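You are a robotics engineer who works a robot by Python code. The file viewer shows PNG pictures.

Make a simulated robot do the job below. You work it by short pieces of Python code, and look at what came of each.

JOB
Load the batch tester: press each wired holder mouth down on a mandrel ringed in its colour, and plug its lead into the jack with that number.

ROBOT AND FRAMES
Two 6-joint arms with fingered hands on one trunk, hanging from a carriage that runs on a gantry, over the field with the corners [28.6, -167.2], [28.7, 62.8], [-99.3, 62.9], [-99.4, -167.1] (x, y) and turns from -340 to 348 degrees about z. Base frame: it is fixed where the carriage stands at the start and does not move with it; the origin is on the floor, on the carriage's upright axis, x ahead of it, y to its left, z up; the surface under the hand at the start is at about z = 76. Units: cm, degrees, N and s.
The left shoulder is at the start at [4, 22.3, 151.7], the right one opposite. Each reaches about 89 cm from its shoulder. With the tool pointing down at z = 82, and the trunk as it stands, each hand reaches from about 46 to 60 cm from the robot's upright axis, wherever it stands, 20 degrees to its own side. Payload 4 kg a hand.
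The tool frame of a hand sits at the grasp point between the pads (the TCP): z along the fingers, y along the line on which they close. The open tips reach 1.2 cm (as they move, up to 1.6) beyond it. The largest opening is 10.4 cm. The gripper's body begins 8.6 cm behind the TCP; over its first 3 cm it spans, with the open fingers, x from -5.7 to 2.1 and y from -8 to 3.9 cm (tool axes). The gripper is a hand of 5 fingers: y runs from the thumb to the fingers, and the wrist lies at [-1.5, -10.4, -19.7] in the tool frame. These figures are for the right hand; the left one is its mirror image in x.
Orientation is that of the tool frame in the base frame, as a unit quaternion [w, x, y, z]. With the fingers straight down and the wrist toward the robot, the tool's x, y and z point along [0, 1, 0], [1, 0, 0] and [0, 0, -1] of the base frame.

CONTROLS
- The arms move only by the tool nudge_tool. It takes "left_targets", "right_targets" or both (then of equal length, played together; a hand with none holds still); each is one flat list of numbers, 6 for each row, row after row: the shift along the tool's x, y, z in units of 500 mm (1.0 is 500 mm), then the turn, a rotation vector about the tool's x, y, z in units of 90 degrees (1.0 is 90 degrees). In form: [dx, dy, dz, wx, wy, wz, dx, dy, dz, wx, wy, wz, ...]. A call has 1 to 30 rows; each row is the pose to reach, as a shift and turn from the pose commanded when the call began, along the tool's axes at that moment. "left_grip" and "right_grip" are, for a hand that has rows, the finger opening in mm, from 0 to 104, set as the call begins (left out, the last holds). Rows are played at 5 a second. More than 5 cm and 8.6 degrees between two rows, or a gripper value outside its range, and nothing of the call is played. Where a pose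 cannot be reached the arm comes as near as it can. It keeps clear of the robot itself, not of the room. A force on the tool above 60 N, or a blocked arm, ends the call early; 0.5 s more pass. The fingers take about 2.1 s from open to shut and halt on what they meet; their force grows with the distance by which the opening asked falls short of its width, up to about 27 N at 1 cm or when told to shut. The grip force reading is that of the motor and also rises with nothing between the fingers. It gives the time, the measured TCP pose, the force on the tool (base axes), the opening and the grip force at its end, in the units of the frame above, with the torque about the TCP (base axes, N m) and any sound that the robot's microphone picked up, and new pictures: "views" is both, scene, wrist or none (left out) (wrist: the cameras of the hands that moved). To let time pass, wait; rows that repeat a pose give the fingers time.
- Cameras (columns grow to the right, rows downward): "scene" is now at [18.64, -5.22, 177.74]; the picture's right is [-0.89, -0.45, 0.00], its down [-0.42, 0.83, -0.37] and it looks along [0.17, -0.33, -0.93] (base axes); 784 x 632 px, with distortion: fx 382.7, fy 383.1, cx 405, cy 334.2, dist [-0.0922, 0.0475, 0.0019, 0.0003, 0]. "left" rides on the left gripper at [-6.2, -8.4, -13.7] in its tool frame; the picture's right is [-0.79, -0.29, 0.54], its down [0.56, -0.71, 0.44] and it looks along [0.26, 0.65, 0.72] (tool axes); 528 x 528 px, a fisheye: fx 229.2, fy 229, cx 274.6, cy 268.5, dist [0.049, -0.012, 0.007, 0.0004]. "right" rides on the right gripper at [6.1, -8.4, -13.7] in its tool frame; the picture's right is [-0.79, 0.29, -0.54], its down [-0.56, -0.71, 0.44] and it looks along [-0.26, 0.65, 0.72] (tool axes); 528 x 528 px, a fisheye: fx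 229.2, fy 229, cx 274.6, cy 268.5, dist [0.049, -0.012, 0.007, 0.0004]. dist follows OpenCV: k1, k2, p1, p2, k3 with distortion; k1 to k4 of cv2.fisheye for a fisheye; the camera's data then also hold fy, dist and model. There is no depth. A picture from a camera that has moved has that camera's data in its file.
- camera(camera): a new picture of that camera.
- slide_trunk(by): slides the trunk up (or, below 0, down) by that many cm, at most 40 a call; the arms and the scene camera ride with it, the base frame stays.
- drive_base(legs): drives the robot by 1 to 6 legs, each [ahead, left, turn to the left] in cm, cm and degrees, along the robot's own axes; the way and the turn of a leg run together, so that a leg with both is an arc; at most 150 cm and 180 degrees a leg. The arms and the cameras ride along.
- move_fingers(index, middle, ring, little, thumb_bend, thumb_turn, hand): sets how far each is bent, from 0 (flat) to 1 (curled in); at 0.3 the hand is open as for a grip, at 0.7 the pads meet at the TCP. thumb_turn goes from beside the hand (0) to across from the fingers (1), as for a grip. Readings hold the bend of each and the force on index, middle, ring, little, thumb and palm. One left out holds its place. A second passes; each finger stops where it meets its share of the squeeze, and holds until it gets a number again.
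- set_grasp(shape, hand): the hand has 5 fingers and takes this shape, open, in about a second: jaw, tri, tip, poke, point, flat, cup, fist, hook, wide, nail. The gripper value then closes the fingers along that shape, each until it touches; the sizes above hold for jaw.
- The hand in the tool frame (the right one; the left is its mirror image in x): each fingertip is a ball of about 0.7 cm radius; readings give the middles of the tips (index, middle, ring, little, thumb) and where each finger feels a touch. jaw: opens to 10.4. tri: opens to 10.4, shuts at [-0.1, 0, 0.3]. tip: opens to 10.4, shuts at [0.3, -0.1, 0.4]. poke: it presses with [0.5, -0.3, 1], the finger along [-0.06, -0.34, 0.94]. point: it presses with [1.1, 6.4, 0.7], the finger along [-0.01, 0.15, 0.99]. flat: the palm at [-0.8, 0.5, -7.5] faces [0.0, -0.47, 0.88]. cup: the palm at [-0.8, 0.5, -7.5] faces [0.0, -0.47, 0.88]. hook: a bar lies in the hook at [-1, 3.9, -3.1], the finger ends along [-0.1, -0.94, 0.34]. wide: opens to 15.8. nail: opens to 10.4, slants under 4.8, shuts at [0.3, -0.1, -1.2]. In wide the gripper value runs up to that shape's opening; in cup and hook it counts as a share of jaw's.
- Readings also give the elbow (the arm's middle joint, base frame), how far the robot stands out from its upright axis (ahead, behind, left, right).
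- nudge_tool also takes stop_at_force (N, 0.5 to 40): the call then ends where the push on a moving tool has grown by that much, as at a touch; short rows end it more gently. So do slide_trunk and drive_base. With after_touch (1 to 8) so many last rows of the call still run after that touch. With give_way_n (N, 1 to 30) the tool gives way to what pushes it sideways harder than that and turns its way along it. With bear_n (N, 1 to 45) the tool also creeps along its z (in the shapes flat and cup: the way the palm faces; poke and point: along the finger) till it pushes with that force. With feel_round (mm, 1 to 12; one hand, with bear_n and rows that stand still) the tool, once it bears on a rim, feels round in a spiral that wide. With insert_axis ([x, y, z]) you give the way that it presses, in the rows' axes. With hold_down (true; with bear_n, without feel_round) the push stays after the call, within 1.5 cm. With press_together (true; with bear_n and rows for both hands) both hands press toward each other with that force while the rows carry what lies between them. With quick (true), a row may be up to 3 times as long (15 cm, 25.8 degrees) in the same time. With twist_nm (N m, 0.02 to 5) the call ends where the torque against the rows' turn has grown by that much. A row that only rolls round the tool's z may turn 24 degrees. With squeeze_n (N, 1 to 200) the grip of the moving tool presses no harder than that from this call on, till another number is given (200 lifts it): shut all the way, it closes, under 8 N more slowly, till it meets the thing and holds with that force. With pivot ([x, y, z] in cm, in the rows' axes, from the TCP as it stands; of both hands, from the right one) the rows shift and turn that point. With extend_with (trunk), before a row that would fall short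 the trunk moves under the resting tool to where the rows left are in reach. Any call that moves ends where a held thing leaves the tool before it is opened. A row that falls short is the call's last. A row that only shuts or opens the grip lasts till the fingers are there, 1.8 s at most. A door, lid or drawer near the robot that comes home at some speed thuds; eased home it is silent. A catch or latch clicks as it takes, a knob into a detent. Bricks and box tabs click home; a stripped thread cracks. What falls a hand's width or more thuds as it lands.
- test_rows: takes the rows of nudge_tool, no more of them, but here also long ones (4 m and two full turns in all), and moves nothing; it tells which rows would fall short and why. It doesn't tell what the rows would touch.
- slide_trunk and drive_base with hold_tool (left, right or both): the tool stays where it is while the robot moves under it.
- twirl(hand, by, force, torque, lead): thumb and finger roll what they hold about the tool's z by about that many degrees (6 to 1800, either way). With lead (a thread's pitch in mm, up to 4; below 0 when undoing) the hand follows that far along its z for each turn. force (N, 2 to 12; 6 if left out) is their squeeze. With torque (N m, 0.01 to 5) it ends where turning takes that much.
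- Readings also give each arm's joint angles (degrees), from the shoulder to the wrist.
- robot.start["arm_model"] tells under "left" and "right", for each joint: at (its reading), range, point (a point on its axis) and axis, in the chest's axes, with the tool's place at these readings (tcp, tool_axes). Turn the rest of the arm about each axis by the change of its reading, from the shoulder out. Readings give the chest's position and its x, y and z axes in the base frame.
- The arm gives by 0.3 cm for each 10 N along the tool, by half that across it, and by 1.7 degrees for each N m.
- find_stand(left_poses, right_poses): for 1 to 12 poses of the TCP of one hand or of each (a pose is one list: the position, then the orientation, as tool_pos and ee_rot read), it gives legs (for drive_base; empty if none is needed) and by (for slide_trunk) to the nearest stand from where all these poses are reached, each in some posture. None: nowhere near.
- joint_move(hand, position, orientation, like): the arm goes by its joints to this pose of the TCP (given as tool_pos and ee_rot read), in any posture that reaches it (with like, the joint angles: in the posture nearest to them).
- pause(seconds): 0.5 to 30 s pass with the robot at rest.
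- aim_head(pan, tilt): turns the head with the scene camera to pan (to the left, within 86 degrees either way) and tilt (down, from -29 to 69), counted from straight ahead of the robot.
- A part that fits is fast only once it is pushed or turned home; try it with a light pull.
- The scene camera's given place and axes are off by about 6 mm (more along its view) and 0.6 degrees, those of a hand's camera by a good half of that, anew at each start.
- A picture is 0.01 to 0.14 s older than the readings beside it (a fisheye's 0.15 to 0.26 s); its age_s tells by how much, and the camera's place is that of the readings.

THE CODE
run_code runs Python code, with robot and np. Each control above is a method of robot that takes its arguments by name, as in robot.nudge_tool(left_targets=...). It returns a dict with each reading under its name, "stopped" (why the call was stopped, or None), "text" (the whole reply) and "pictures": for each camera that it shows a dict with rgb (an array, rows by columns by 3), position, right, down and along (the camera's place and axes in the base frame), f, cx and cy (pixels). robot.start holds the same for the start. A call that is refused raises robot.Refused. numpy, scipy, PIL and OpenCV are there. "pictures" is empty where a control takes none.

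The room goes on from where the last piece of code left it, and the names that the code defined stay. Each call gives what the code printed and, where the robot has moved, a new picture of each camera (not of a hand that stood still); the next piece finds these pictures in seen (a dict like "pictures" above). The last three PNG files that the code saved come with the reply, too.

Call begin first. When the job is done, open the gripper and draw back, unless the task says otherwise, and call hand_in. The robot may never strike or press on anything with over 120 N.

Request:
begin()

```text
The code runs in /workdir/runs/start0.
time_s: 0.0
left_tool_pos: [62.31, -2.11, 97.87]
left_ee_rot: [0.0, 0.707, 0.707, 0.0]
left_force: [-0.8, -1.3, -0.1]
left_torque: [0.0, 0.01, -0.01]
left_gripper_width: 10.39
left_grasp_force: 0.1
left_shape: jaw
left_bend: [0.3, 0.3, 0.3, 0.3, 0.3, 0.98]
left_finger forces: [0.0, 0.0, 0.0, 0.0, 0.1, 0.0]
left_fingertips: [[-1.16, 5.81, 0.26], [1.04, 5.94, 0.45], [3.13, 5.92, -0.03], [5.47, 5.47, -1.77], [0.0, -5.82, 0.21]]
left_joint angles: [30.9, -17.4, 0.0, 50.8, 156.0, 47.0, -165.0]
left_elbow: [23.47, 12.03, 125.17]
right_tool_pos: [30.36, -45.87, 99.9]
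right_ee_rot: [0.001, 0.707, 0.707, 0.0]
right_force: [1.0, 0.6, -0.1]
right_torque: [-0.01, 0.0, -0.01]
right_gripper_width: 10.34
right_grasp_force: 0.0
right_shape: jaw
right_bend: [0.3, 0.3, 0.3, 0.3, 0.3, 0.98]
right_finger forces: [0.1, 0.0, 0.1, 0.0, 0.0, 0.0]
right_fingertips: [[1.13, 5.78, 0.28], [-1.06, 5.91, 0.4], [-3.11, 5.9, 0.0], [-5.51, 5.46, -1.8], [-0.01, -5.93, 0.21]]
right_joint angles: [-42.8, 50.8, 0.0, 111.6, 16.5, -29.0, 35.8]
right_elbow: [-8.7, -49.04, 133.75]
trunk travel left (down, up): [-69.0, 11.0]
robot x, y, heading: [-0.1, -0.22, -0.3]
stands out: [69.8, 16.0, 29.3, 56.7]
chest position: [-0.07, -0.01, 151.73]
chest axes: [[1.0, 0.0, 0.0], [0.0, 1.0, 0.0], [0.0, 0.0, 1.0]]
head pan, tilt: [-63.1, 68.4]
at 0 s; pictures: scene, right, left
```

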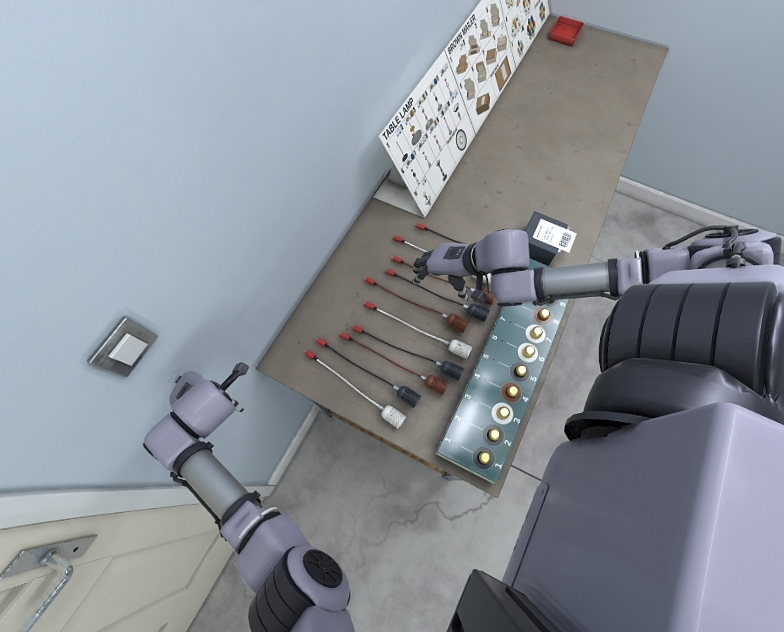

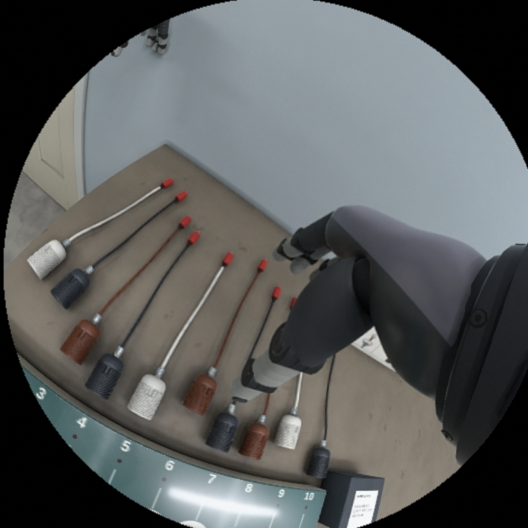

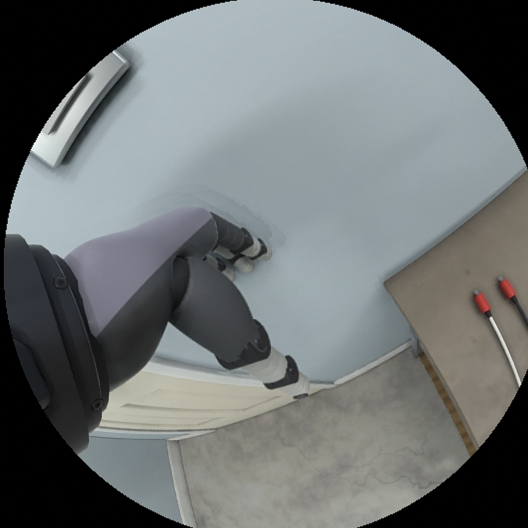

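```python
import numpy as np, cv2, json, time
from PIL import Image
s=robot.start
for k,v in s.items():
    if k not in('pictures','text'): print(k, v)
for k,p in s['pictures'].items():
    print(k,{a:(b if a!='rgb' else b.shape) for a,b in p.items()})
im=Image.fromarray(s['pictures']['scene']['rgb'])
im.crop((280,180,620,510)).resize((1360,1320),Image.LANCZOS).save('a.png')
```

```text
stopped None
time_s 0.0
left_tool_pos [62.31, -2.11, 97.87]
left_ee_rot [0.0, 0.707, 0.707, 0.0]
left_force [-0.8, -1.3, -0.1]
left_torque [0.0, 0.01, -0.01]
left_gripper_width 10.39
left_grasp_force 0.1
left_shape jaw
left_bend [0.3, 0.3, 0.3, 0.3, 0.3, 0.98]
left_finger forces [0.0, 0.0, 0.0, 0.0, 0.1, 0.0]
left_fingertips [[-1.16, 5.81, 0.26], [1.04, 5.94, 0.45], [3.13, 5.92, -0.03], [5.47, 5.47, -1.77], [0.0, -5.82, 0.21]]
left_joint angles [30.9, -17.4, 0.0, 50.8, 156.0, 47.0, -165.0]
left_elbow [23.47, 12.03, 125.17]
right_tool_pos [30.36, -45.87, 99.9]
right_ee_rot [0.001, 0.707, 0.707, 0.0]
right_force [1.0, 0.6, -0.1]
right_torque [-0.01, 0.0, -0.01]
right_gripper_width 10.34
right_grasp_force 0.0
right_shape jaw
right_bend [0.3, 0.3, 0.3, 0.3, 0.3, 0.98]
right_finger forces [0.1, 0.0, 0.1, 0.0, 0.0, 0.0]
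right_fingertips [[1.13, 5.78, 0.28], [-1.06, 5.91, 0.4], [-3.11, 5.9, 0.0], [-5.51, 5.46, -1.8], [-0.01, -5.93, 0.21]]
right_joint angles [-42.8, 50.8, 0.0, 111.6, 16.5, -29.0, 35.8]
right_elbow [-8.7, -49.04, 133.75]
trunk travel left (down, up) [-69.0, 11.0]
robot x, y, heading [-0.1, -0.22, -0.3]
stands out [69.8, 16.0, 29.3, 56.7]
chest position [-0.07, -0.01, 151.73]
chest axes [[1.0, 0.0, 0.0], [0.0, 1.0, 0.0], [0.0, 0.0, 1.0]]
head pan, tilt [-63.1, 68.4]
arm_model {'left': {'at': [30.95, -17.42, 0.0, 50.75, 155.98, 47.0, -164.98], 'range': [[-66.0, 170.0], [-23.0, 147.0], [0.0, 0.0], [2.0, 144.0], [-164.0, 164.0], [-115.0, 115.0], [-172.0, 172.0]], 'point': [[4.0, 15.24, 0.0], [4.0, 22.3, 0.0], [9.07, 19.21, -8.45], [23.48, 12.0, -26.6], [32.62, 9.42, -30.69], [51.8, -0.6, -34.17], [55.11, -0.6, -38.56]], 'axis': [[0.0, -1.0, 0.0], [0.8577, 0.0, 0.5142], [0.0, 0.0, 0.0], [-0.154, -0.9541, 0.2568], [-0.9746, 0.1894, 0.1195], [0.2068, 0.9659, 0.1559], [-0.6018, 0.0, 0.7986]], 'slides': [False, False, False, False, False, False, False], 'tcp': [62.24, -2.1, -53.9], 'tool_axes': [[-0.0001, 1.0, -0.0001], [1.0, 0.0001, 0.0], [0.0, -0.0001, -1.0]]}, 'right': {'at': [-42.79, 50.81, 0.0, 111.55, 16.52, -29.02, 35.82], 'range': [[-66.0, 170.0], [-23.0, 147.0], [0.0, 0.0], [2.0, 144.0], [-164.0, 164.0], [-115.0, 115.0], [-172.0, 172.0]], 'point': [[4.0, -15.23, 0.0], [4.0, -22.3, 0.0], [-0.43, -30.3, -4.79], [-8.55, -48.97, -18.01], [-0.64, -48.34, -24.63], [19.94, -47.43, -32.13], [23.25, -47.43, -36.52]], 'axis': [[0.0, -1.0, 0.0], [-0.7339, 0.0, 0.6793], [0.0, 0.0, 0.0], [0.5265, -0.6319, 0.5688], [0.8402, 0.2847, -0.4615], [0.4679, -0.8108, 0.3517], [0.6018, 0.0008, -0.7987]], 'slides': [False, False, False, False, False, False, False], 'tcp': [30.38, -45.91, -51.85],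 'tool_axes': [[-0.0005, 1.0, 0.0006], [1.0, 0.0005, -0.0001], [-0.0001, 0.0006, -1.0]]}}
scene {'position': array([ 18.64,  -5.22, 177.74]), 'right': array([-0.8921, -0.4519,  0.    ]), 'down': array([-0.4202,  0.8297, -0.3675]), 'along': array([ 0.1661, -0.3278, -0.93  ]), 'f': 382.7, 'cx': 405.0, 'cy': 334.2, 'fy': 383.1, 'dist': array([-0.0922,  0.0475,  0.0019,  0.0003,  0.    ]), 'model': 'radial', 'age_s': 0.05, 'rgb': (632, 784, 3)}
right {'position': array([ 22.01, -39.69, 113.55]), 'right': array([ 0.2899, -0.7898,  0.5405]), 'down': array([-0.7059, -0.5579, -0.4365]), 'along': array([ 0.6463, -0.255 , -0.7192]), 'f': 229.2, 'cx': 274.6, 'cy': 268.5, 'fy': 229.0, 'dist': array([ 0.049 , -0.012 ,  0.007 ,  0.0004]), 'model': 'fisheye', 'age_s': 0.169, 'rgb': (528, 528, 3)}
left {'position': array([ 53.91,  -8.21, 111.61]), 'right': array([-0.2896, -0.7885, -0.5426]), 'down': array([-0.7062,  0.5586, -0.435 ]), 'along': array([ 0.6461,  0.2572, -0.7186]), 'f': 229.2, 'cx': 274.6, 'cy': 268.5, 'fy': 229.0, 'dist': array([ 0.049 , -0.012 ,  0.007 ,  0.0004]), 'model': 'fisheye', 'age_s': 0.185, 'rgb': (528, 528, 3)}
at 0 s; pictures: a.png
```

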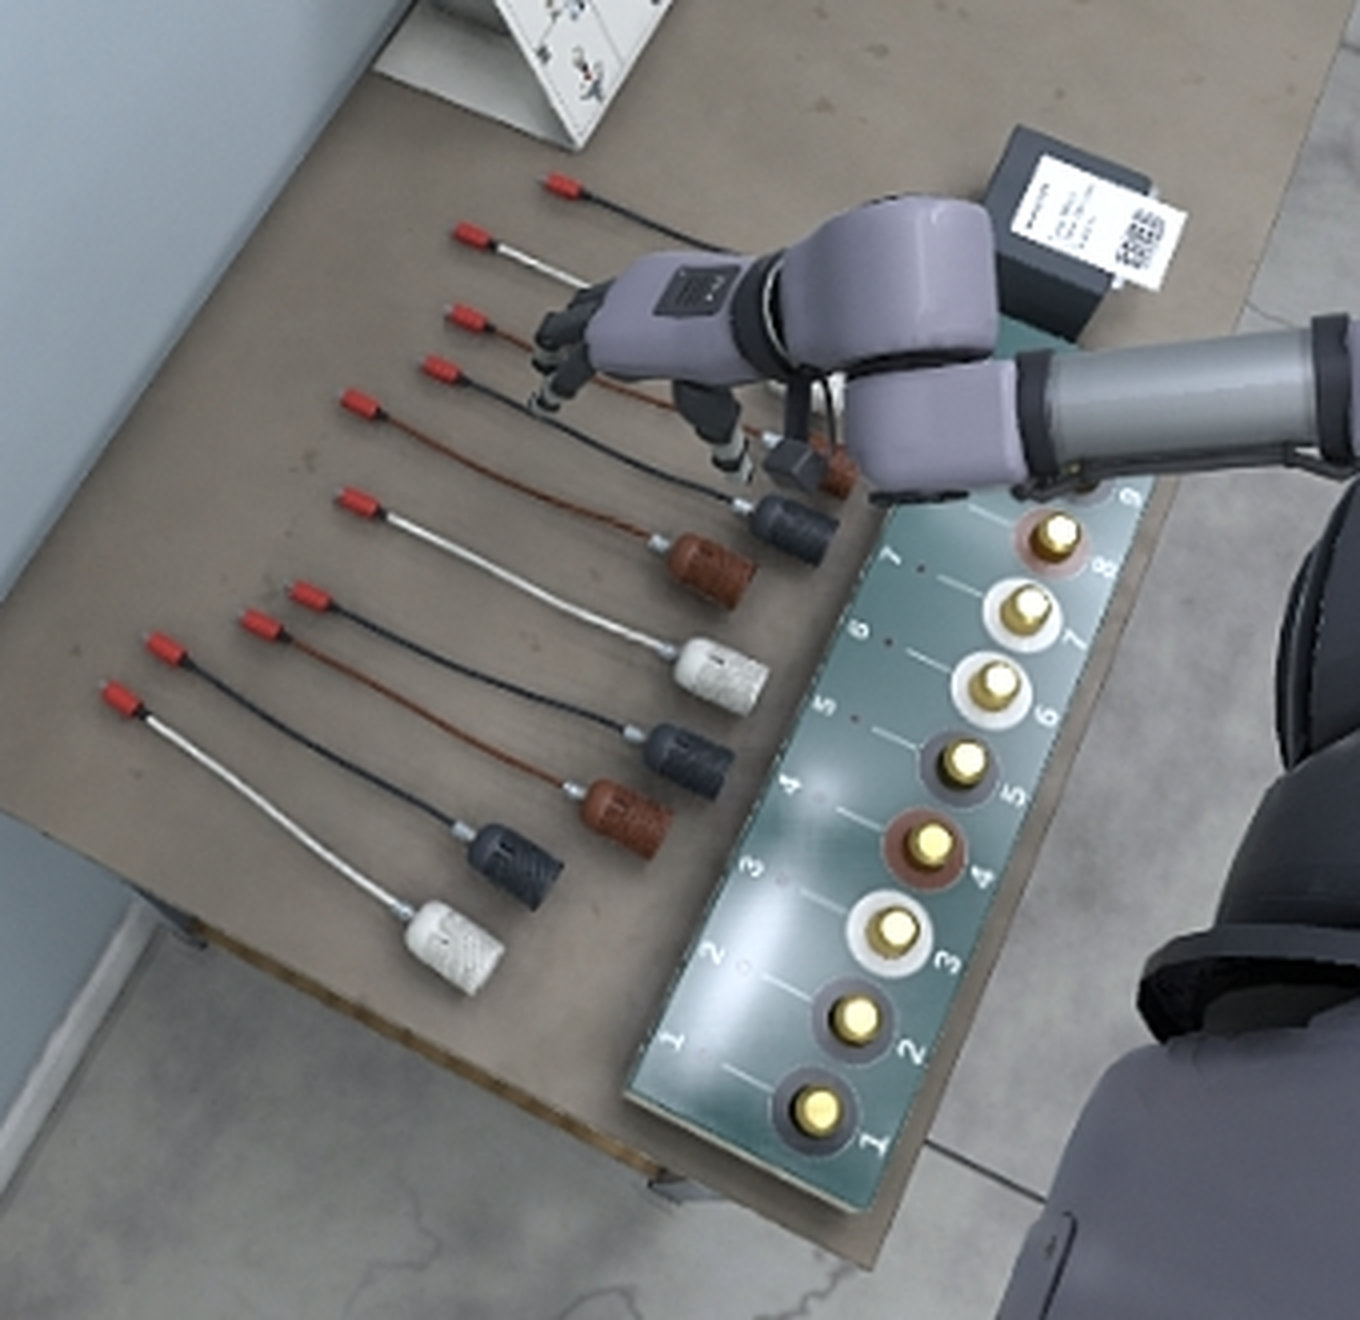

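```python
from scipy.spatial.transform import Rotation as Rot
from PIL import ImageDraw
np.set_printoptions(precision=2,suppress=True,linewidth=160)
def camR(p): 
    M=np.array([p['right'],p['down'],p['along']]).T
    u,_,vt=np.linalg.svd(M); return u@vt
def camK(p): return np.array([[p['f'],0,p['cx']],[0,p['fy'],p['cy']],[0,0,1.]])
def ray(p,uv):
    uv=np.array(uv,float).reshape(-1,1,2)
    if p['model']=='fisheye':
        x=(uv[:,0,0]-p['cx'])/p['f']; y=(uv[:,0,1]-p['cy'])/p['fy']
        td=np.hypot(x,y); t=td.copy(); k=p['dist']
        for _ in range(20):
            f=t*(1+k[0]*t**2+k[1]*t**4+k[2]*t**6+k[3]*t**8)-td
            df=1+3*k[0]*t**2+5*k[1]*t**4+7*k[2]*t**6+9*k[3]*t**8
            t-=f/df
        sc=np.sin(t)/np.maximum(td,1e-9)
        d=np.stack([x*sc,y*sc,np.cos(t)],1)
    else:
        n=cv2.undistortPointsIter(uv,camK(p),np.array(p['dist']),None,None,(cv2.TERM_CRITERIA_COUNT|cv2.TERM_CRITERIA_EPS,50,1e-9)).reshape(-1,2) if hasattr(cv2,'undistortPointsIter') else cv2.undistortPoints(uv,camK(p),np.array(p['dist'])).reshape(-1,2)
        d=np.c_[n,np.ones(len(n))]; d/=np.linalg.norm(d,axis=1)[:,None]
    return d@camR(p).T
def proj(p,X):
    X=np.array(X,float).reshape(-1,3); c=(X-p['position'])@camR(p); k=p['dist']
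    if p['model']=='fisheye':
        r=np.hypot(c[:,0],c[:,1]); t=np.arctan2(r,c[:,2]); td=t*(1+k[0]*t**2+k[1]*t**4+k[2]*t**6+k[3]*t**8)
        x=c[:,0]/np.maximum(r,1e-9)*td; y=c[:,1]/np.maximum(r,1e-9)*td
    else:
        a=c[:,0]/c[:,2]; b=c[:,1]/c[:,2]; r2=a*a+b*b; g=1+k[0]*r2+k[1]*r2**2+k[4]*r2**3
        x=a*g+2*k[2]*a*b+k[3]*(r2+2*a*a); y=b*g+k[2]*(r2+2*b*b)+2*k[3]*a*b
    return np.stack([x*p['f']+p['cx'],y*p['fy']+p['cy']],1)
def onz(p,uv,z):
    d=ray(p,uv); t=(z-p['position'][2])/d[:,2]; return p['position']+d*t[:,None]
def tri(obs):
    A=np.zeros((3,3));b=np.zeros(3)
    for p,uv in obs:
        d=ray(p,uv)[0]; M=np.eye(3)-np.outer(d,d); A+=M; b+=M@p['position']
    X=np.linalg.solve(A,b)
    return X,[ (proj(p,X)[0]-np.array(uv)).round(1) for p,uv in obs]
def ortho(p,x0,x1,y0,y1,z,ppc=15,grid=5):
    # picture: up=+x, left=+y
    W=int((y1-y0)*ppc);H=int((x1-x0)*ppc)
    u,v=np.meshgrid(np.arange(W),np.arange(H))
    X=np.stack([x1-v/ppc,y1-u/ppc,np.full(u.shape,z)],-1).reshape(-1,3)
    uv=proj(p,X).reshape(H,W,2).astype(np.float32)
    o=cv2.remap(p['rgb'],uv[...,0],uv[...,1],cv2.INTER_CUBIC)
    im=Image.fromarray(o); d=ImageDraw.Draw(im)
    if grid:
        for x in np.arange(np.ceil(x0/grid)*grid,x1,grid):
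            d.line([(0,(x1-x)*ppc),(12,(x1-x)*ppc)],fill=(255,255,0)); d.text((14,(x1-x)*ppc-5),'%g'%x,fill=(255,255,0))
            for y in np.arange(np.ceil(y0/grid)*grid,y1,grid):
                d.ellipse([(y1-y)*ppc-1,(x1-x)*ppc-1,(y1-y)*ppc+1,(x1-x)*ppc+1],fill=(255,255,0))
        for y in np.arange(np.ceil(y0/grid)*grid,y1,grid):
            d.line([((y1-y)*ppc,0),((y1-y)*ppc,12)],fill=(255,255,0)); d.text(((y1-y)*ppc-8,14),'%g'%y,fill=(255,255,0))
    return im
S0=robot.start['pictures']
ortho(S0['scene'],0,80,-110,0,76,12).save('a.png')
ortho(S0['right'],0,80,-110,0,76,12).save('b.png')
```

```text
at 0 s; pictures: a.png, b.png
```

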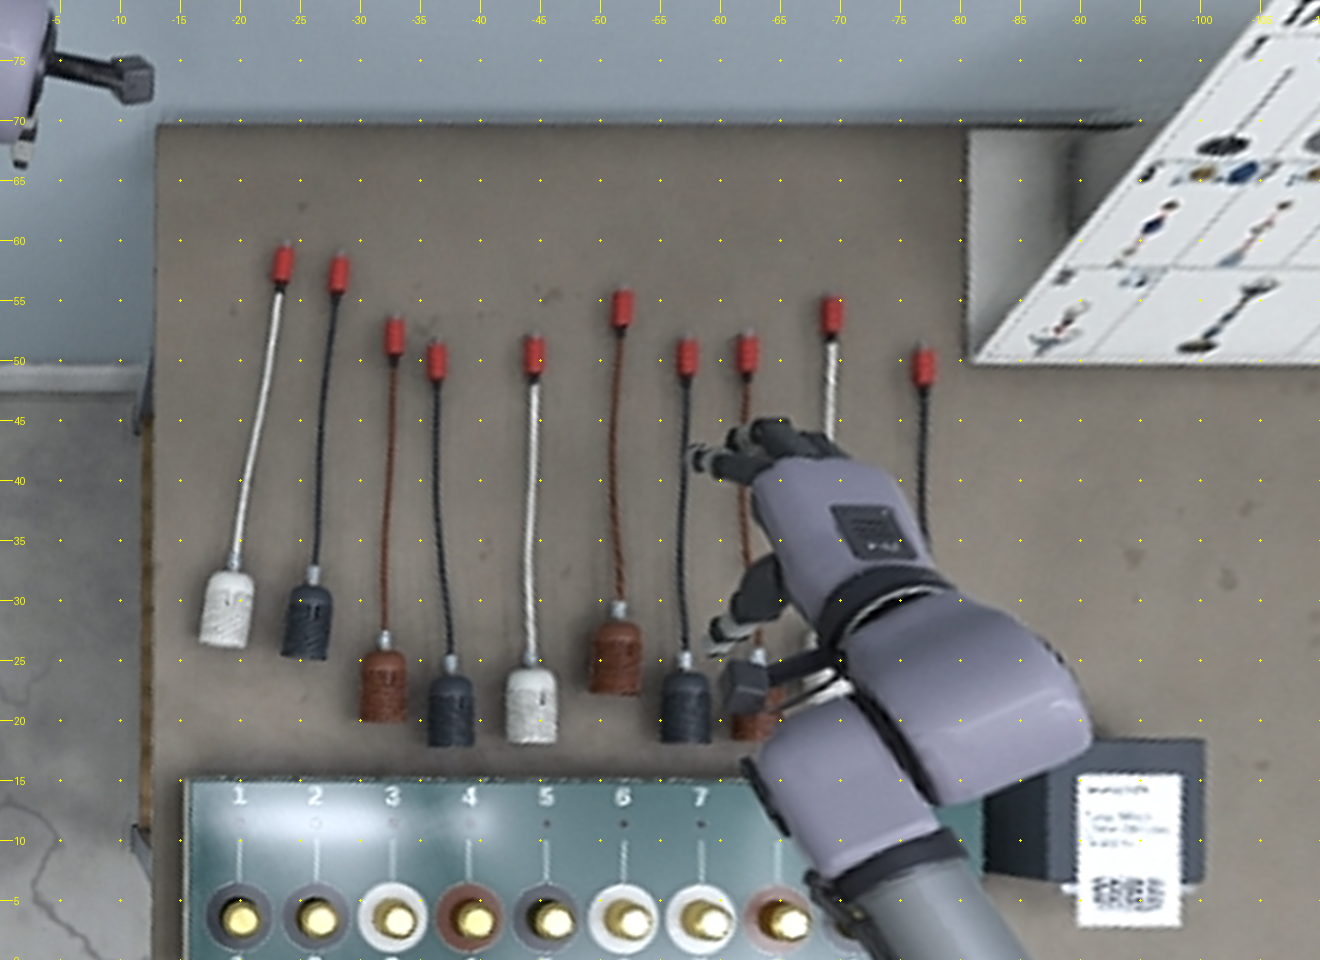

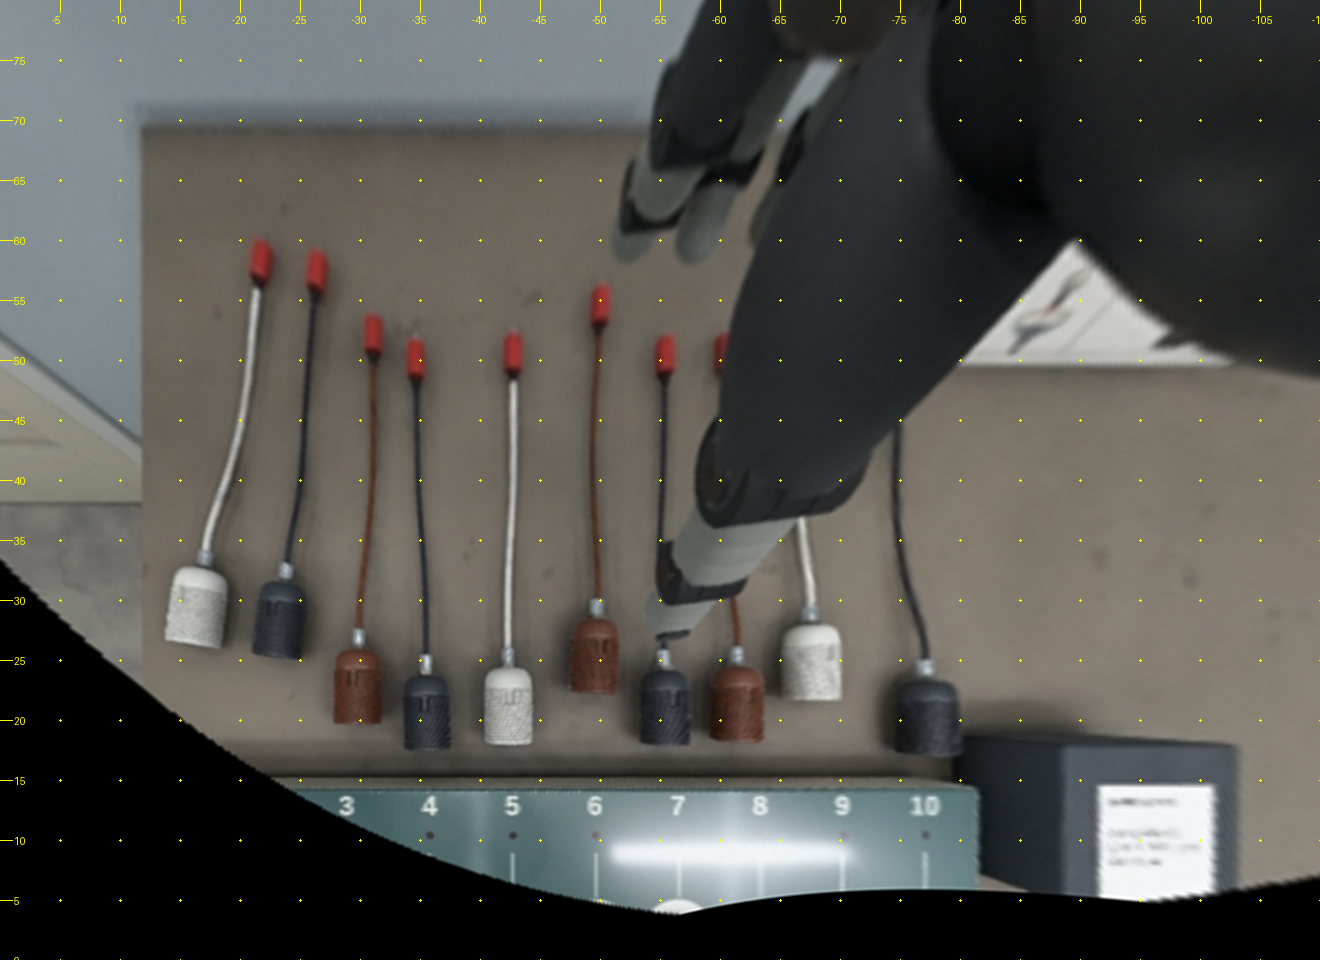

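```python
t0=time.time()
r=robot.drive_base(legs=[[-35,0,0]])
print(r['text'],time.time()-t0)
ims=[]
for pan,tilt in [(60,30),(0,35),(-60,35)]:
    r=robot.aim_head(pan=pan,tilt=tilt); ims.append(r['pictures']['scene']['rgb'])
Image.fromarray(np.hstack(ims)).save('a.png')
r=robot.aim_head(pan=-50,tilt=62)
print(time.time()-t0)
```

```text
time_s: 2.5
left_tool_pos: [27.1, -1.83, 97.81]
left_ee_rot: [0.001, 0.705, 0.71, -0.001]
left_force: [-0.5, 0.4, 0.2]
left_torque: [-0.02, -0.01, -0.04]
left_gripper_width: 10.37
left_grasp_force: 0.0
left_shape: jaw
left_bend: [0.3, 0.3, 0.3, 0.3, 0.3, 0.98]
left_finger forces: [0.0, 0.1, 0.1, 0.0, 0.0, 0.0]
left_fingertips: [[-1.16, 5.81, 0.26], [1.04, 5.94, 0.45], [3.13, 5.92, -0.03], [5.47, 5.47, -1.77], [0.0, -5.82, 0.21]]
left_joint angles: [30.9, -17.4, 0.0, 50.8, 156.0, 47.0, -165.0]
left_elbow: [-11.59, 12.21, 125.26]
right_tool_pos: [-4.69, -45.88, 99.92]
right_ee_rot: [-0.001, 0.705, 0.709, 0.0]
right_force: [0.0, 0.0, -0.8]
right_torque: [-0.01, -0.02, -0.02]
right_gripper_width: 10.37
right_grasp_force: 0.1
right_shape: jaw
right_bend: [0.3, 0.3, 0.3, 0.3, 0.3, 0.98]
right_finger forces: [0.1, 0.1, 0.1, 0.1, 0.0, 0.1]
right_fingertips: [[1.13, 5.78, 0.28], [-1.06, 5.91, 0.4], [-3.11, 5.9, 0.0], [-5.51, 5.46, -1.8], [-0.01, -5.93, 0.21]]
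right_joint angles: [-42.8, 50.8, 0.0, 111.5, 16.5, -29.0, 35.8]
right_elbow: [-43.39, -49.12, 133.59]
trunk travel left (down, up): [-69.0, 11.0]
robot x, y, heading: [-35.06, 0.14, 0.4]
stands out: [69.8, 16.0, 29.3, 56.7]
chest position: [-35.12, -0.13, 151.73]
chest axes: [[1.0, 0.0062, -0.0001], [-0.0062, 1.0, 0.0], [0.0001, 0.0, 1.0]]
head pan, tilt: [-63.1, 68.4] 3.6136910915374756
16.844743013381958
at 10 s; pictures: scene, right, left
```

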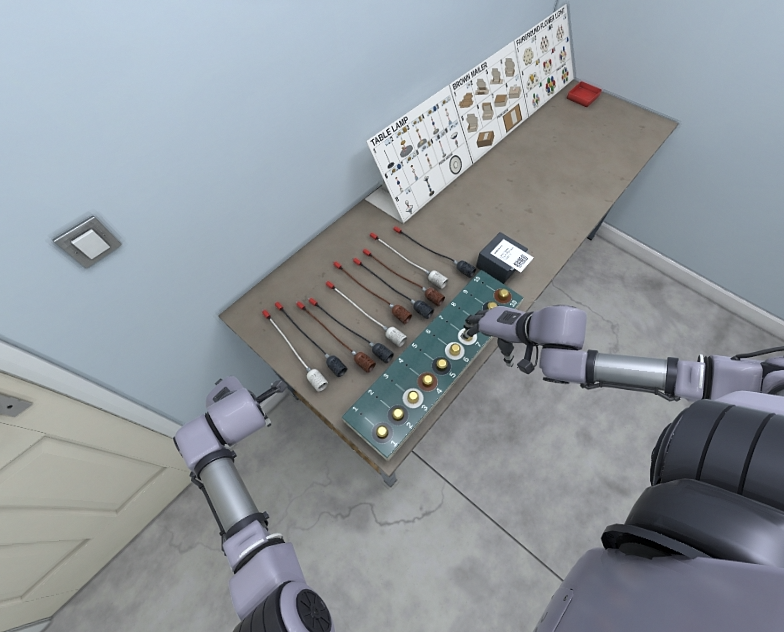

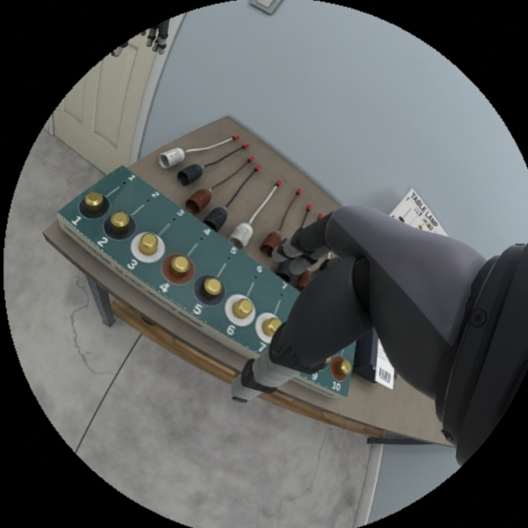

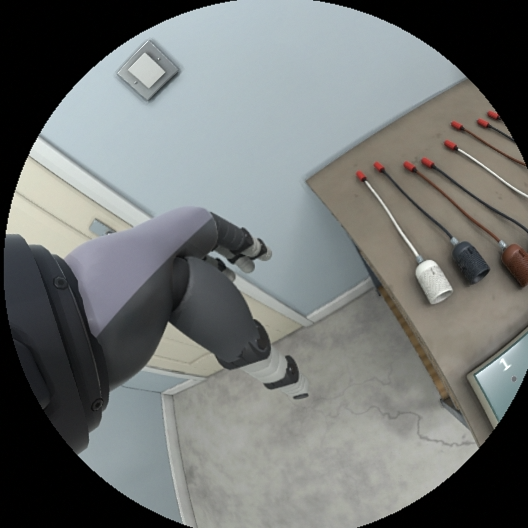

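View /workdir/runs/start0/a.png

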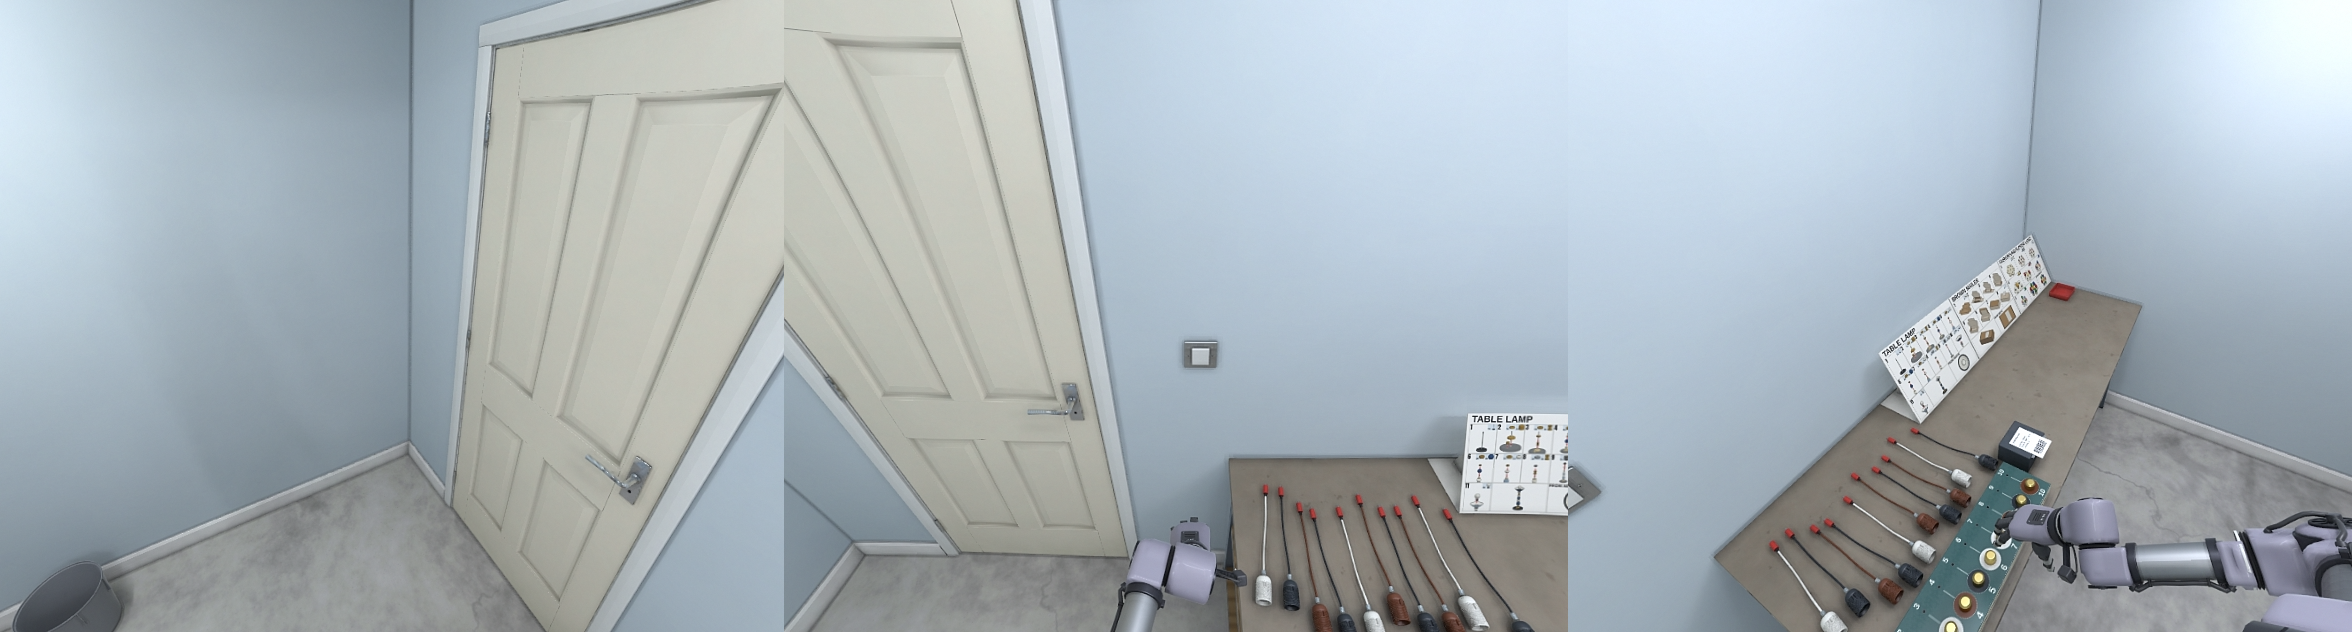

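```python
Image.fromarray(np.hstack(ims)).save('room.png')
S1=dict(seen)
Image.fromarray(seen['right']['rgb']).crop((40,140,400,420)).resize((1440,1120),Image.LANCZOS).save('b.png')
ortho(seen['scene'],-10,70,-100,-5,76,14).save('c.png')
```

```text
at 10 s; pictures: b.png, c.png
```

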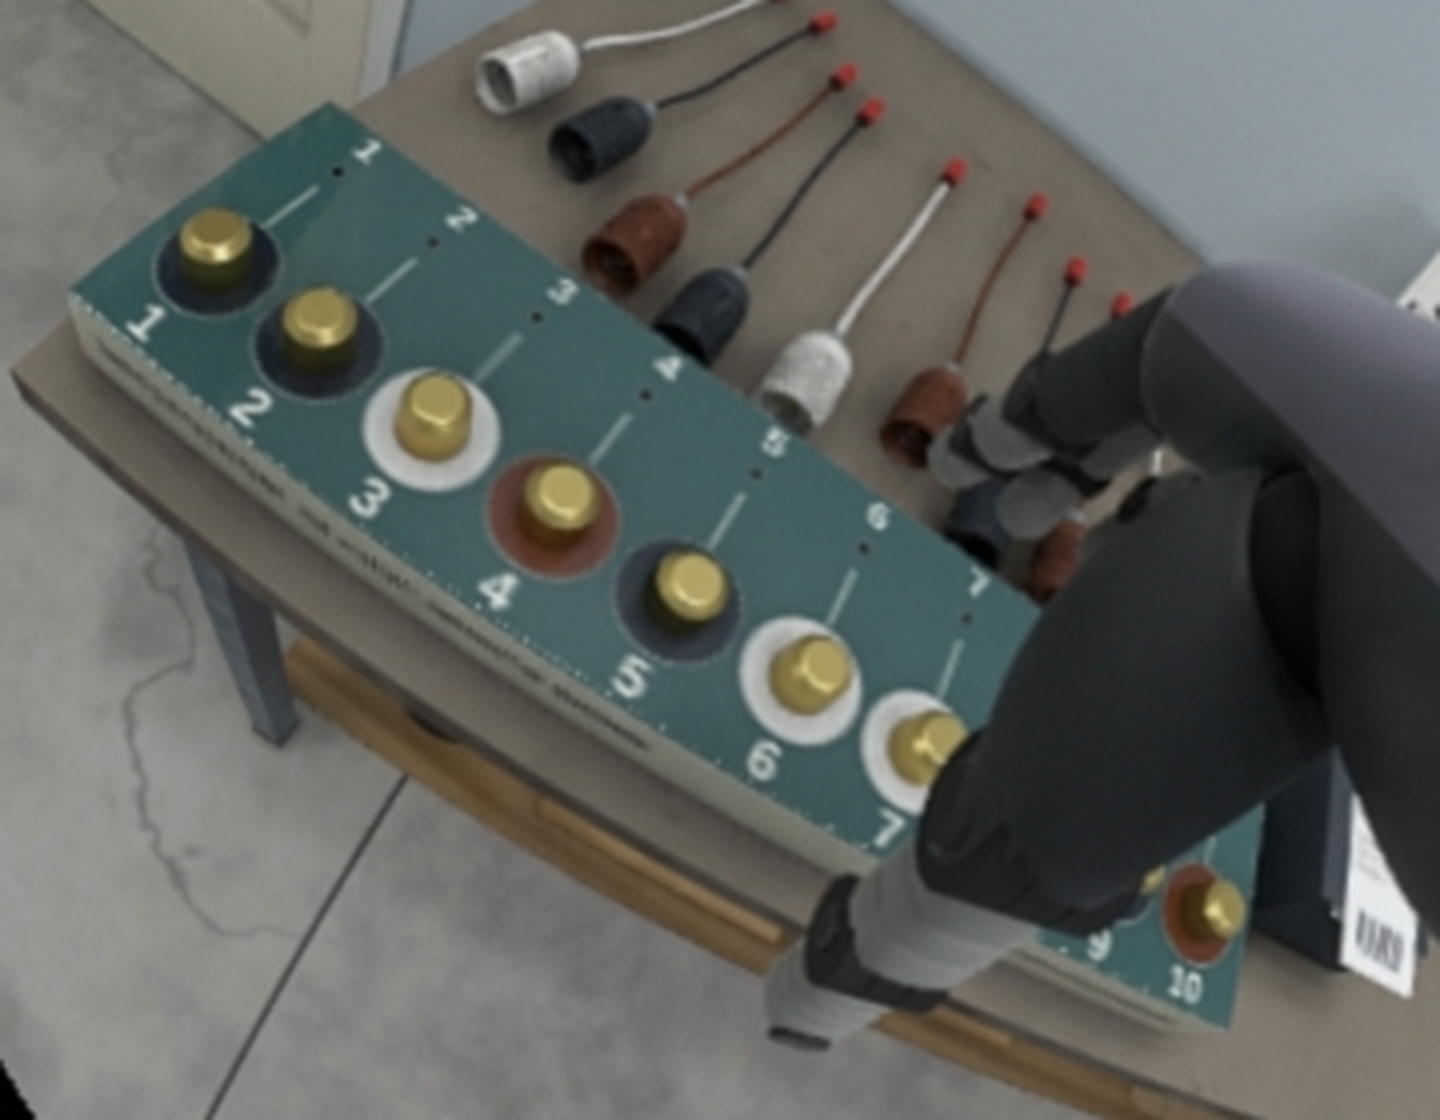

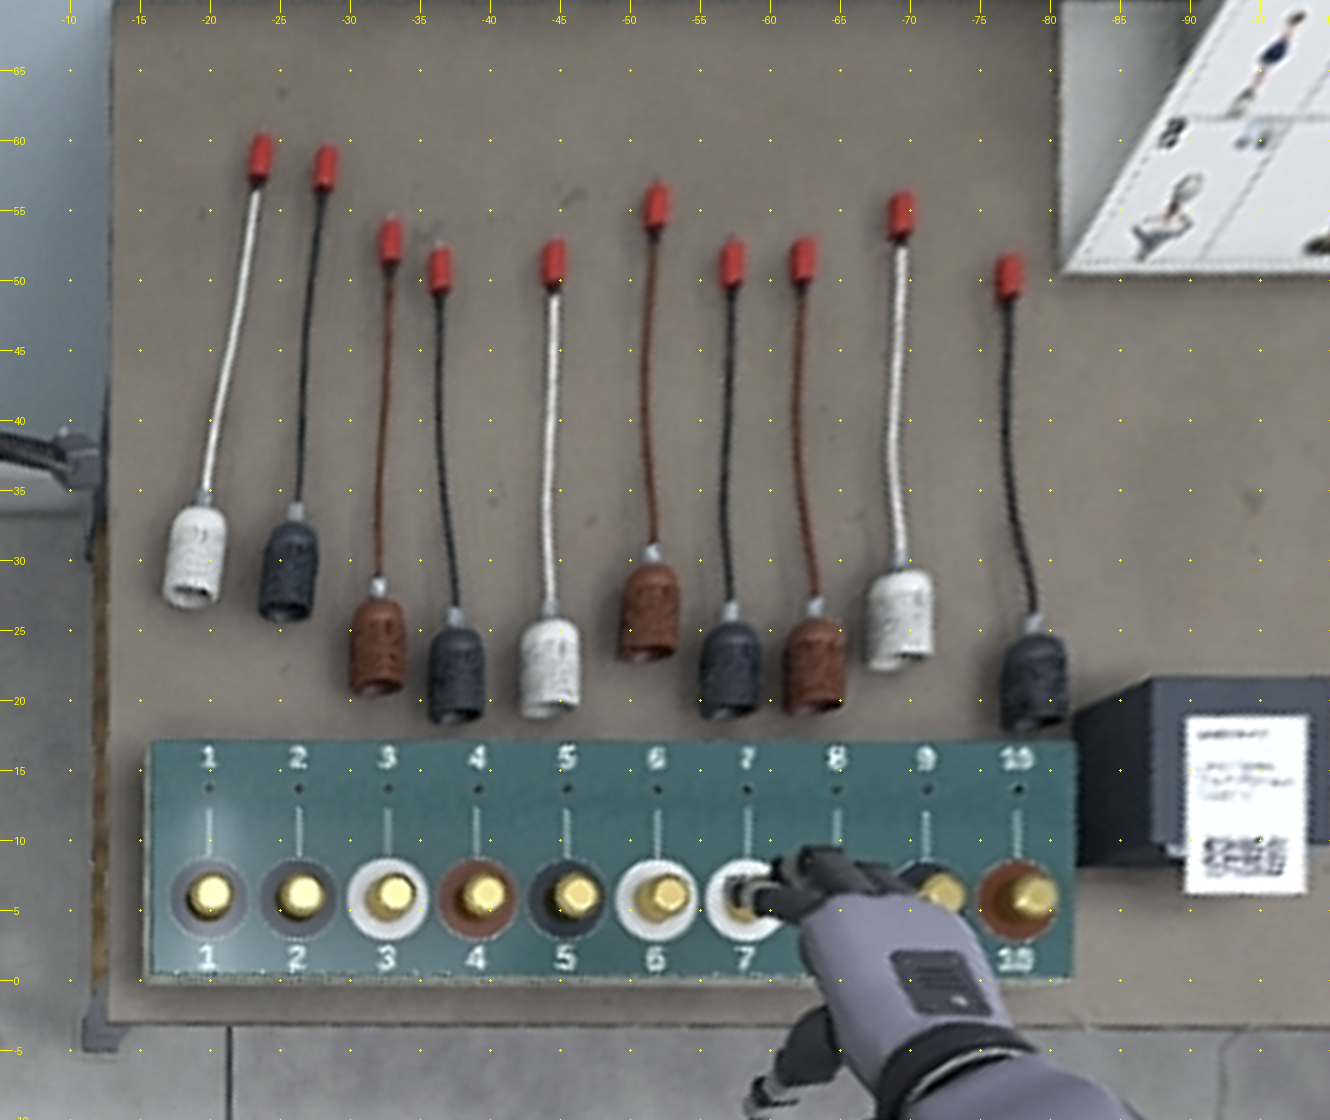

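```python
from scipy.optimize import least_squares
AM=robot.start['arm_model']
def rodr(a,t):
    a=np.asarray(a,float); K=np.array([[0,-a[2],a[1]],[a[2],0,-a[0]],[-a[1],a[0],0]]); return np.eye(3)+np.sin(t)*K+(1-np.cos(t))*K@K
IDX=[0,1,3,4,5,6]
_AM={h:dict(at=np.array(AM[h]['at']),pt=np.array(AM[h]['point']),ax=np.array([np.array(a)/max(np.linalg.norm(a),1e-9) for a in AM[h]['axis']]),rg=np.array(AM[h]['range']),tcp=np.array(AM[h]['tcp']),R=Rot.from_matrix(np.array(AM[h]['tool_axes']).T).as_matrix()) for h in('left','right')}
def fk(h,q,full=False):
    m=_AM[h]; R=np.eye(3); t=np.zeros(3); pts=[];axs=[]
    for i in IDX:
        pts.append(R@m['pt'][i]+t); axs.append(R@m['ax'][i])
        Ri=rodr(m['ax'][i],np.radians(q[i]-m['at'][i])); ti=m['pt'][i]-Ri@m['pt'][i]
        t=R@ti+t; R=R@Ri
    p=R@m['tcp']+t; Rt=R@m['R']
    return (p,Rt,np.array(pts),np.array(axs)) if full else (p,Rt)
def ik(h,p,R,q0,it=60):
    q=np.array(q0,float); m=_AM[h]
    for _ in range(it):
        pp,RR,pts,axs=fk(h,q,True)
        e=np.r_[p-pp,20*Rot.from_matrix(R@RR.T).as_rotvec()]
        if np.linalg.norm(e)<0.02: break
        J=np.vstack([np.cross(axs,pp-pts).T,20*axs.T])
        dq=np.linalg.solve(J.T@J+1.0*np.eye(6),J.T@e); n=np.abs(dq).max()
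        if n>0.4: dq*=0.4/n
        q[IDX]+=np.degrees(dq); q=np.clip(q,m['rg'][:,0],m['rg'][:,1])
    return q,np.linalg.norm(e)
def margin(h,q):
    rg=_AM[h]['rg'][IDX]; qq=np.array(q)[IDX]; return np.minimum(qq-rg[:,0],rg[:,1]-qq).min()
def sigma(h,q):
    pp,RR,pts,axs=fk(h,q,True); J=np.vstack([np.cross(axs,pp-pts).T,20*axs.T]); return np.linalg.svd(J)[1][-1]
def ik_all(h,p,R,n=24,seed=0):
    rs=np.random.RandomState(seed); m=_AM[h]; out=[]
    for _ in range(n):
        q0=m['rg'][:,0]+rs.rand(7)*(m['rg'][:,1]-m['rg'][:,0]); q0[0]=rs.uniform(-40,70); q0[1]=rs.uniform(-10,70)
        q,e=ik(h,p,R,q0)
        if e<0.1 and not any(np.abs(q-o).max()<3 for o in out): out.append(q)
    return out
ST={}
def upd(r):
    for k,v in r.items():
        if k not in('pictures','text'): ST[k]=v
    return r
def q2R(q): return Rot.from_quat([q[1],q[2],q[3],q[0]]).as_matrix()
def R2q(R): x=Rot.from_matrix(R).as_quat(); return [float(x[3]),float(x[0]),float(x[1]),float(x[2])]
def pose(h): return np.array(ST[h+'_tool_pos'],float),q2R(ST[h+'_ee_rot'])
def chest(): return np.array(ST['chest position'],float),np.array(ST['chest axes'],float).T
upd(r)
print(r.keys())
c,Rc=chest()
for h in('left','right'):
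    p,R,pts,axs=fk(h,ST[h+'_joint angles'],True); print(c+Rc@p,pose(h)[0]); print(pts)
    print([ (q.round(0),round(sigma(h,q),1)) for q in ik_all(h,p,R)])
    print(fk(h,np.zeros(7),True))
```

```text
dict_keys(['stopped', 'text', 'time_s', 'left_tool_pos', 'left_ee_rot', 'left_force', 'left_torque', 'left_gripper_width', 'left_grasp_force', 'left_shape', 'left_bend', 'left_finger forces', 'left_fingertips', 'left_joint angles', 'left_elbow', 'right_tool_pos', 'right_ee_rot', 'right_force', 'right_torque', 'right_gripper_width', 'right_grasp_force', 'right_shape', 'right_bend', 'right_finger forces', 'right_fingertips', 'right_joint angles', 'right_elbow', 'trunk travel left (down, up)', 'robot x, y, heading', 'stands out', 'chest position', 'chest axes', 'head pan, tilt', 'pictures'])
[27.07 -1.82 97.81] [27.06 -1.82 97.81]
[[  4.    15.24   0.  ]
 [  4.    22.3    0.  ]
 [ 23.46  12.01 -26.62]
 [ 32.6    9.44 -30.71]
 [ 51.78  -0.58 -34.19]
 [ 55.09  -0.58 -38.58]]
[(array([  31.,  -17.,    0.,   51.,  156.,   47., -165.]), np.float64(7.0))]
(array([  0.45,  27.05, -87.34]), array([[ 0. ,  0.8, -0.6],
       [ 1. , -0. ,  0. ],
       [ 0. , -0.6, -0.8]]), array([[  4.  ,  15.24,   0.  ],
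       [  4.  ,  22.3 ,   0.  ],
       [  7.03,  22.3 , -34.41],
       [  3.99,  22.3 , -44.29],
       [  3.99,  28.55, -65.3 ],
       [  3.98,  28.55, -70.8 ]]), array([[ 0., -1.,  0.],
       [ 1.,  0., -0.],
       [-0., -1.,  0.],
       [ 0.,  0.,  1.],
       [-0., -1.,  0.],
       [-0., -0.,  1.]]))
[ -4.52 -45.88  99.85] [ -4.72 -45.88  99.93]
[[  4.   -15.23   0.  ]
 [  4.   -22.3    0.  ]
 [ -8.56 -48.97 -18.01]
 [ -0.65 -48.34 -24.64]
 [ 19.92 -47.45 -32.15]
 [ 23.23 -47.45 -36.54]]
[(array([-43.,  51.,   0., 112.,  16., -29.,  36.]), np.float64(5.0)), (array([ -42.,   72.,    0.,  100., -141.,   17., -146.]), np.float64(1.7))]
(array([  0.46, -27.05, -87.34]), array([[ 0. ,  0.8, -0.6],
       [ 1. , -0. ,  0. ],
       [-0. , -0.6, -0.8]]), array([[  4.  , -15.23,   0.  ],
       [  4.  , -22.3 ,   0.  ],
       [  7.03, -22.3 , -34.41],
       [  4.  , -22.3 , -44.29],
       [  4.  , -28.56, -65.3 ],
       [  3.99, -28.56, -70.8 ]]), array([[ 0., -1.,  0.],
       [-1.,  0., -0.],
       [ 0., -1.,  0.],
       [ 0.,  0., -1.],
       [-0., -1., -0.],
       [-0., -0., -1.]]))
at 10 s; pictures: none, as the robot has not moved
```

```python
def Rzy(tz,ty):
    tz=np.array(tz,float);tz/=np.linalg.norm(tz); ty=np.array(ty,float); ty=ty-tz*(ty@tz); ty/=np.linalg.norm(ty)
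    return np.array([np.cross(ty,tz),ty,tz]).T
def RV(v): return Rot.from_rotvec(np.radians(np.array(v,float))).as_matrix()
def interp(p0,R0,p1,R1,ds=3.0,da=6.0,n=None):
    rv=Rot.from_matrix(R1@R0.T).as_rotvec()
    if n is None: n=int(max(1,np.ceil(np.linalg.norm(p1-p0)/ds),np.ceil(np.degrees(np.linalg.norm(rv))/da)))
    return [(p0+(p1-p0)*k/n,Rot.from_rotvec(rv*k/n).as_matrix()@R0) for k in range(1,n+1)]
def rows(p0,R0,path):
    out=[]
    for p,R in path:
        out+=list(R0.T@(p-p0)/50)+list(np.degrees(Rot.from_matrix(R0.T@R).as_rotvec())/90)
    return [float(x) for x in out]
def brief(h,r=None):
    r=r or ST
    p,R=pose(h)
    print(h,'t',ST['time_s'],'stop',ST.get('stopped'),'p',p,'tz',R[:,2],'ty',R[:,1],'F',ST[h+'_force'],'T',ST[h+'_torque'],'w',ST[h+'_gripper_width'],'gf',ST[h+'_grasp_force'],'ff',ST[h+'_finger forces'],'q',ST[h+'_joint angles'])
KNOWN=set(ST.keys())
def extra(r):
    for k,v in r.items():
        if k not in KNOWN and k not in('pictures','text'): print('   >',k,v)
    if r.get('stopped'): print('   > STOPPED',r['stopped'])
def play(h,path,grip=None,**kw):
    r=None
    while path:
        p0,R0=pose(h); a={h+'_targets':rows(p0,R0,path[:30])}
        if grip is not None: a[h+'_grip']=grip
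        r=upd(robot.nudge_tool(**a,**kw)); extra(r); path=path[30:]
        if r['stopped']: break
    return r
def mv(h,p=None,R=None,ds=3.0,da=6.0,hold=0,**kw):
    p0,R0=pose(h); p=p0 if p is None else np.array(p,float); R=R0 if R is None else R
    path=interp(p0,R0,p,R,ds,da); path+= [path[-1]]*hold
    return play(h,path,**kw)
def simpath(h,path,q=None,ch=None):
    c,Rc=ch or chest(); q=np.array(ST[h+'_joint angles'] if q is None else q,float); out=[]
    for p,R in path:
        q,e=ik(h,Rc.T@(p-c),Rc.T@R,q); pts=fk(h,q,True)[2]@Rc.T+c
        out.append((q.copy(),e,margin(h,q),sigma(h,q),pts))
    return out
def chk(h,ways,q=None,ch=None,start=None,verbose=True):
    p0,R0=start or pose(h); path=[]
    for p,R in ways:
        p=np.array(p,float); path+=interp(p0,R0,p,R); p0,R0=p,R
    o=simpath(h,path,q,ch); P=np.array([x[4] for x in o])
    if verbose: print(h,'chk err %.2f margin %.0f sigma %.1f'%(max(x[1] for x in o),min(x[2] for x in o),min(x[3] for x in o)),'end q',o[-1][0].round(0),'arm max x %.0f min z %.0f'%(P[:,:,0].max(),P[:,:,2].min()),'elbow',P[-1,2].round(0))
    return o
def snap(c):
    r=robot.camera(camera=c); upd(r); p=dict(r['pictures'][c])
    if c!='scene': p['tool']=pose(c)
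    p['cam']=c
    return p
Rdown=Rzy([0,0,-1],[1,0,0])
for h,sg in(('left',1),('right',-1)):
    for P in([45,25,-48],[50,20,-55],[45,35,-45]):
        print(h,P,[(q.round(0),round(sigma(h,q),1),margin(h,q).round()) for q in ik_all(h,np.array(P)*[1,sg,1],Rdown)])
```

```text
left [45, 25, -48] [(array([ -4.,  -5.,   0., 112.,  -4., -70.,  -2.]), np.float64(9.2), np.float64(18.0))]
left [50, 20, -55] [(array([  3., -11.,   0.,  90., -11., -55.,   0.]), np.float64(8.9), np.float64(12.0))]
left [45, 35, -45] [(array([  -5.,   43.,    0.,  105., -144.,   59., -168.]), np.float64(8.0), np.float64(4.0)), (array([ -6.,  19.,   0., 115.,  15., -71.,   9.]), np.float64(8.2), np.float64(29.0))]
right [45, 25, -48] [(array([ -5.,  -5.,   0., 112.,  -4., -70.,  -2.]), np.float64(9.2), np.float64(18.0))]
right [50, 20, -55] [(array([  3., -11.,   0.,  90., -11., -55.,   0.]), np.float64(8.9), np.float64(12.0))]
right [45, 35, -45] [(array([  -5.,   43.,    0.,  105., -144.,   59., -168.]), np.float64(8.0), np.float64(4.0)), (array([ -6.,  19.,   0., 115.,  15., -71.,   9.]), np.float64(8.2), np.float64(29.0))]
at 10 s; pictures: none, as the robot has not moved
```

```python
r=upd(robot.joint_move(hand='left',position=[12,28,106],orientation=R2q(Rdown),like=[-4,5,0,112,0,-70,0])); extra(r); brief('left')
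chk('right',[([12,-28,106],Rdown)])
r=mv('right',[12,-28,106],Rdown); brief('right')
r=upd(robot.aim_head(pan=0,tilt=60)); print(ST['chest position'])
```

```text
left t 13.6 stop None p [ 11.97  27.92 106.02] tz [-0. -0. -1.] ty [ 1.  0. -0.] F [-0.6, 0.3, -1.0] T [-0.01, 0.01, -0.01] w 10.38 gf 0.0 ff [0.0, 0.0, 0.0, 0.1, 0.0, 0.0] q [-0.1, 1.8, 0.0, 111.4, 1.8, -74.3, 0.6]
right chk err 0.00 margin 26 sigma 6.2 end q [ -1.   3.   0. 112.   2. -74.   1.] arm max x 5 min z 116 elbow [-28. -24. 117.]
   > right joints allow a turn about the tool's z of [40.0, -100.0]
right t 15.9 stop None p [ 11.89 -28.01 105.92] tz [-0. -0. -1.] ty [ 1.    0.01 -0.  ] F [-0.7, 0.2, 0.2] T [0.01, 0.01, -0.02] w 10.37 gf 0.1 ff [0.0, 0.1, 0.1, 0.0, 0.1, 0.0] q [-0.6, 2.5, 0.0, 111.9, 2.0, -74.5, 0.9]
[-35.26, 0.01, 151.68]
at 17 s; pictures: scene, right, left
```

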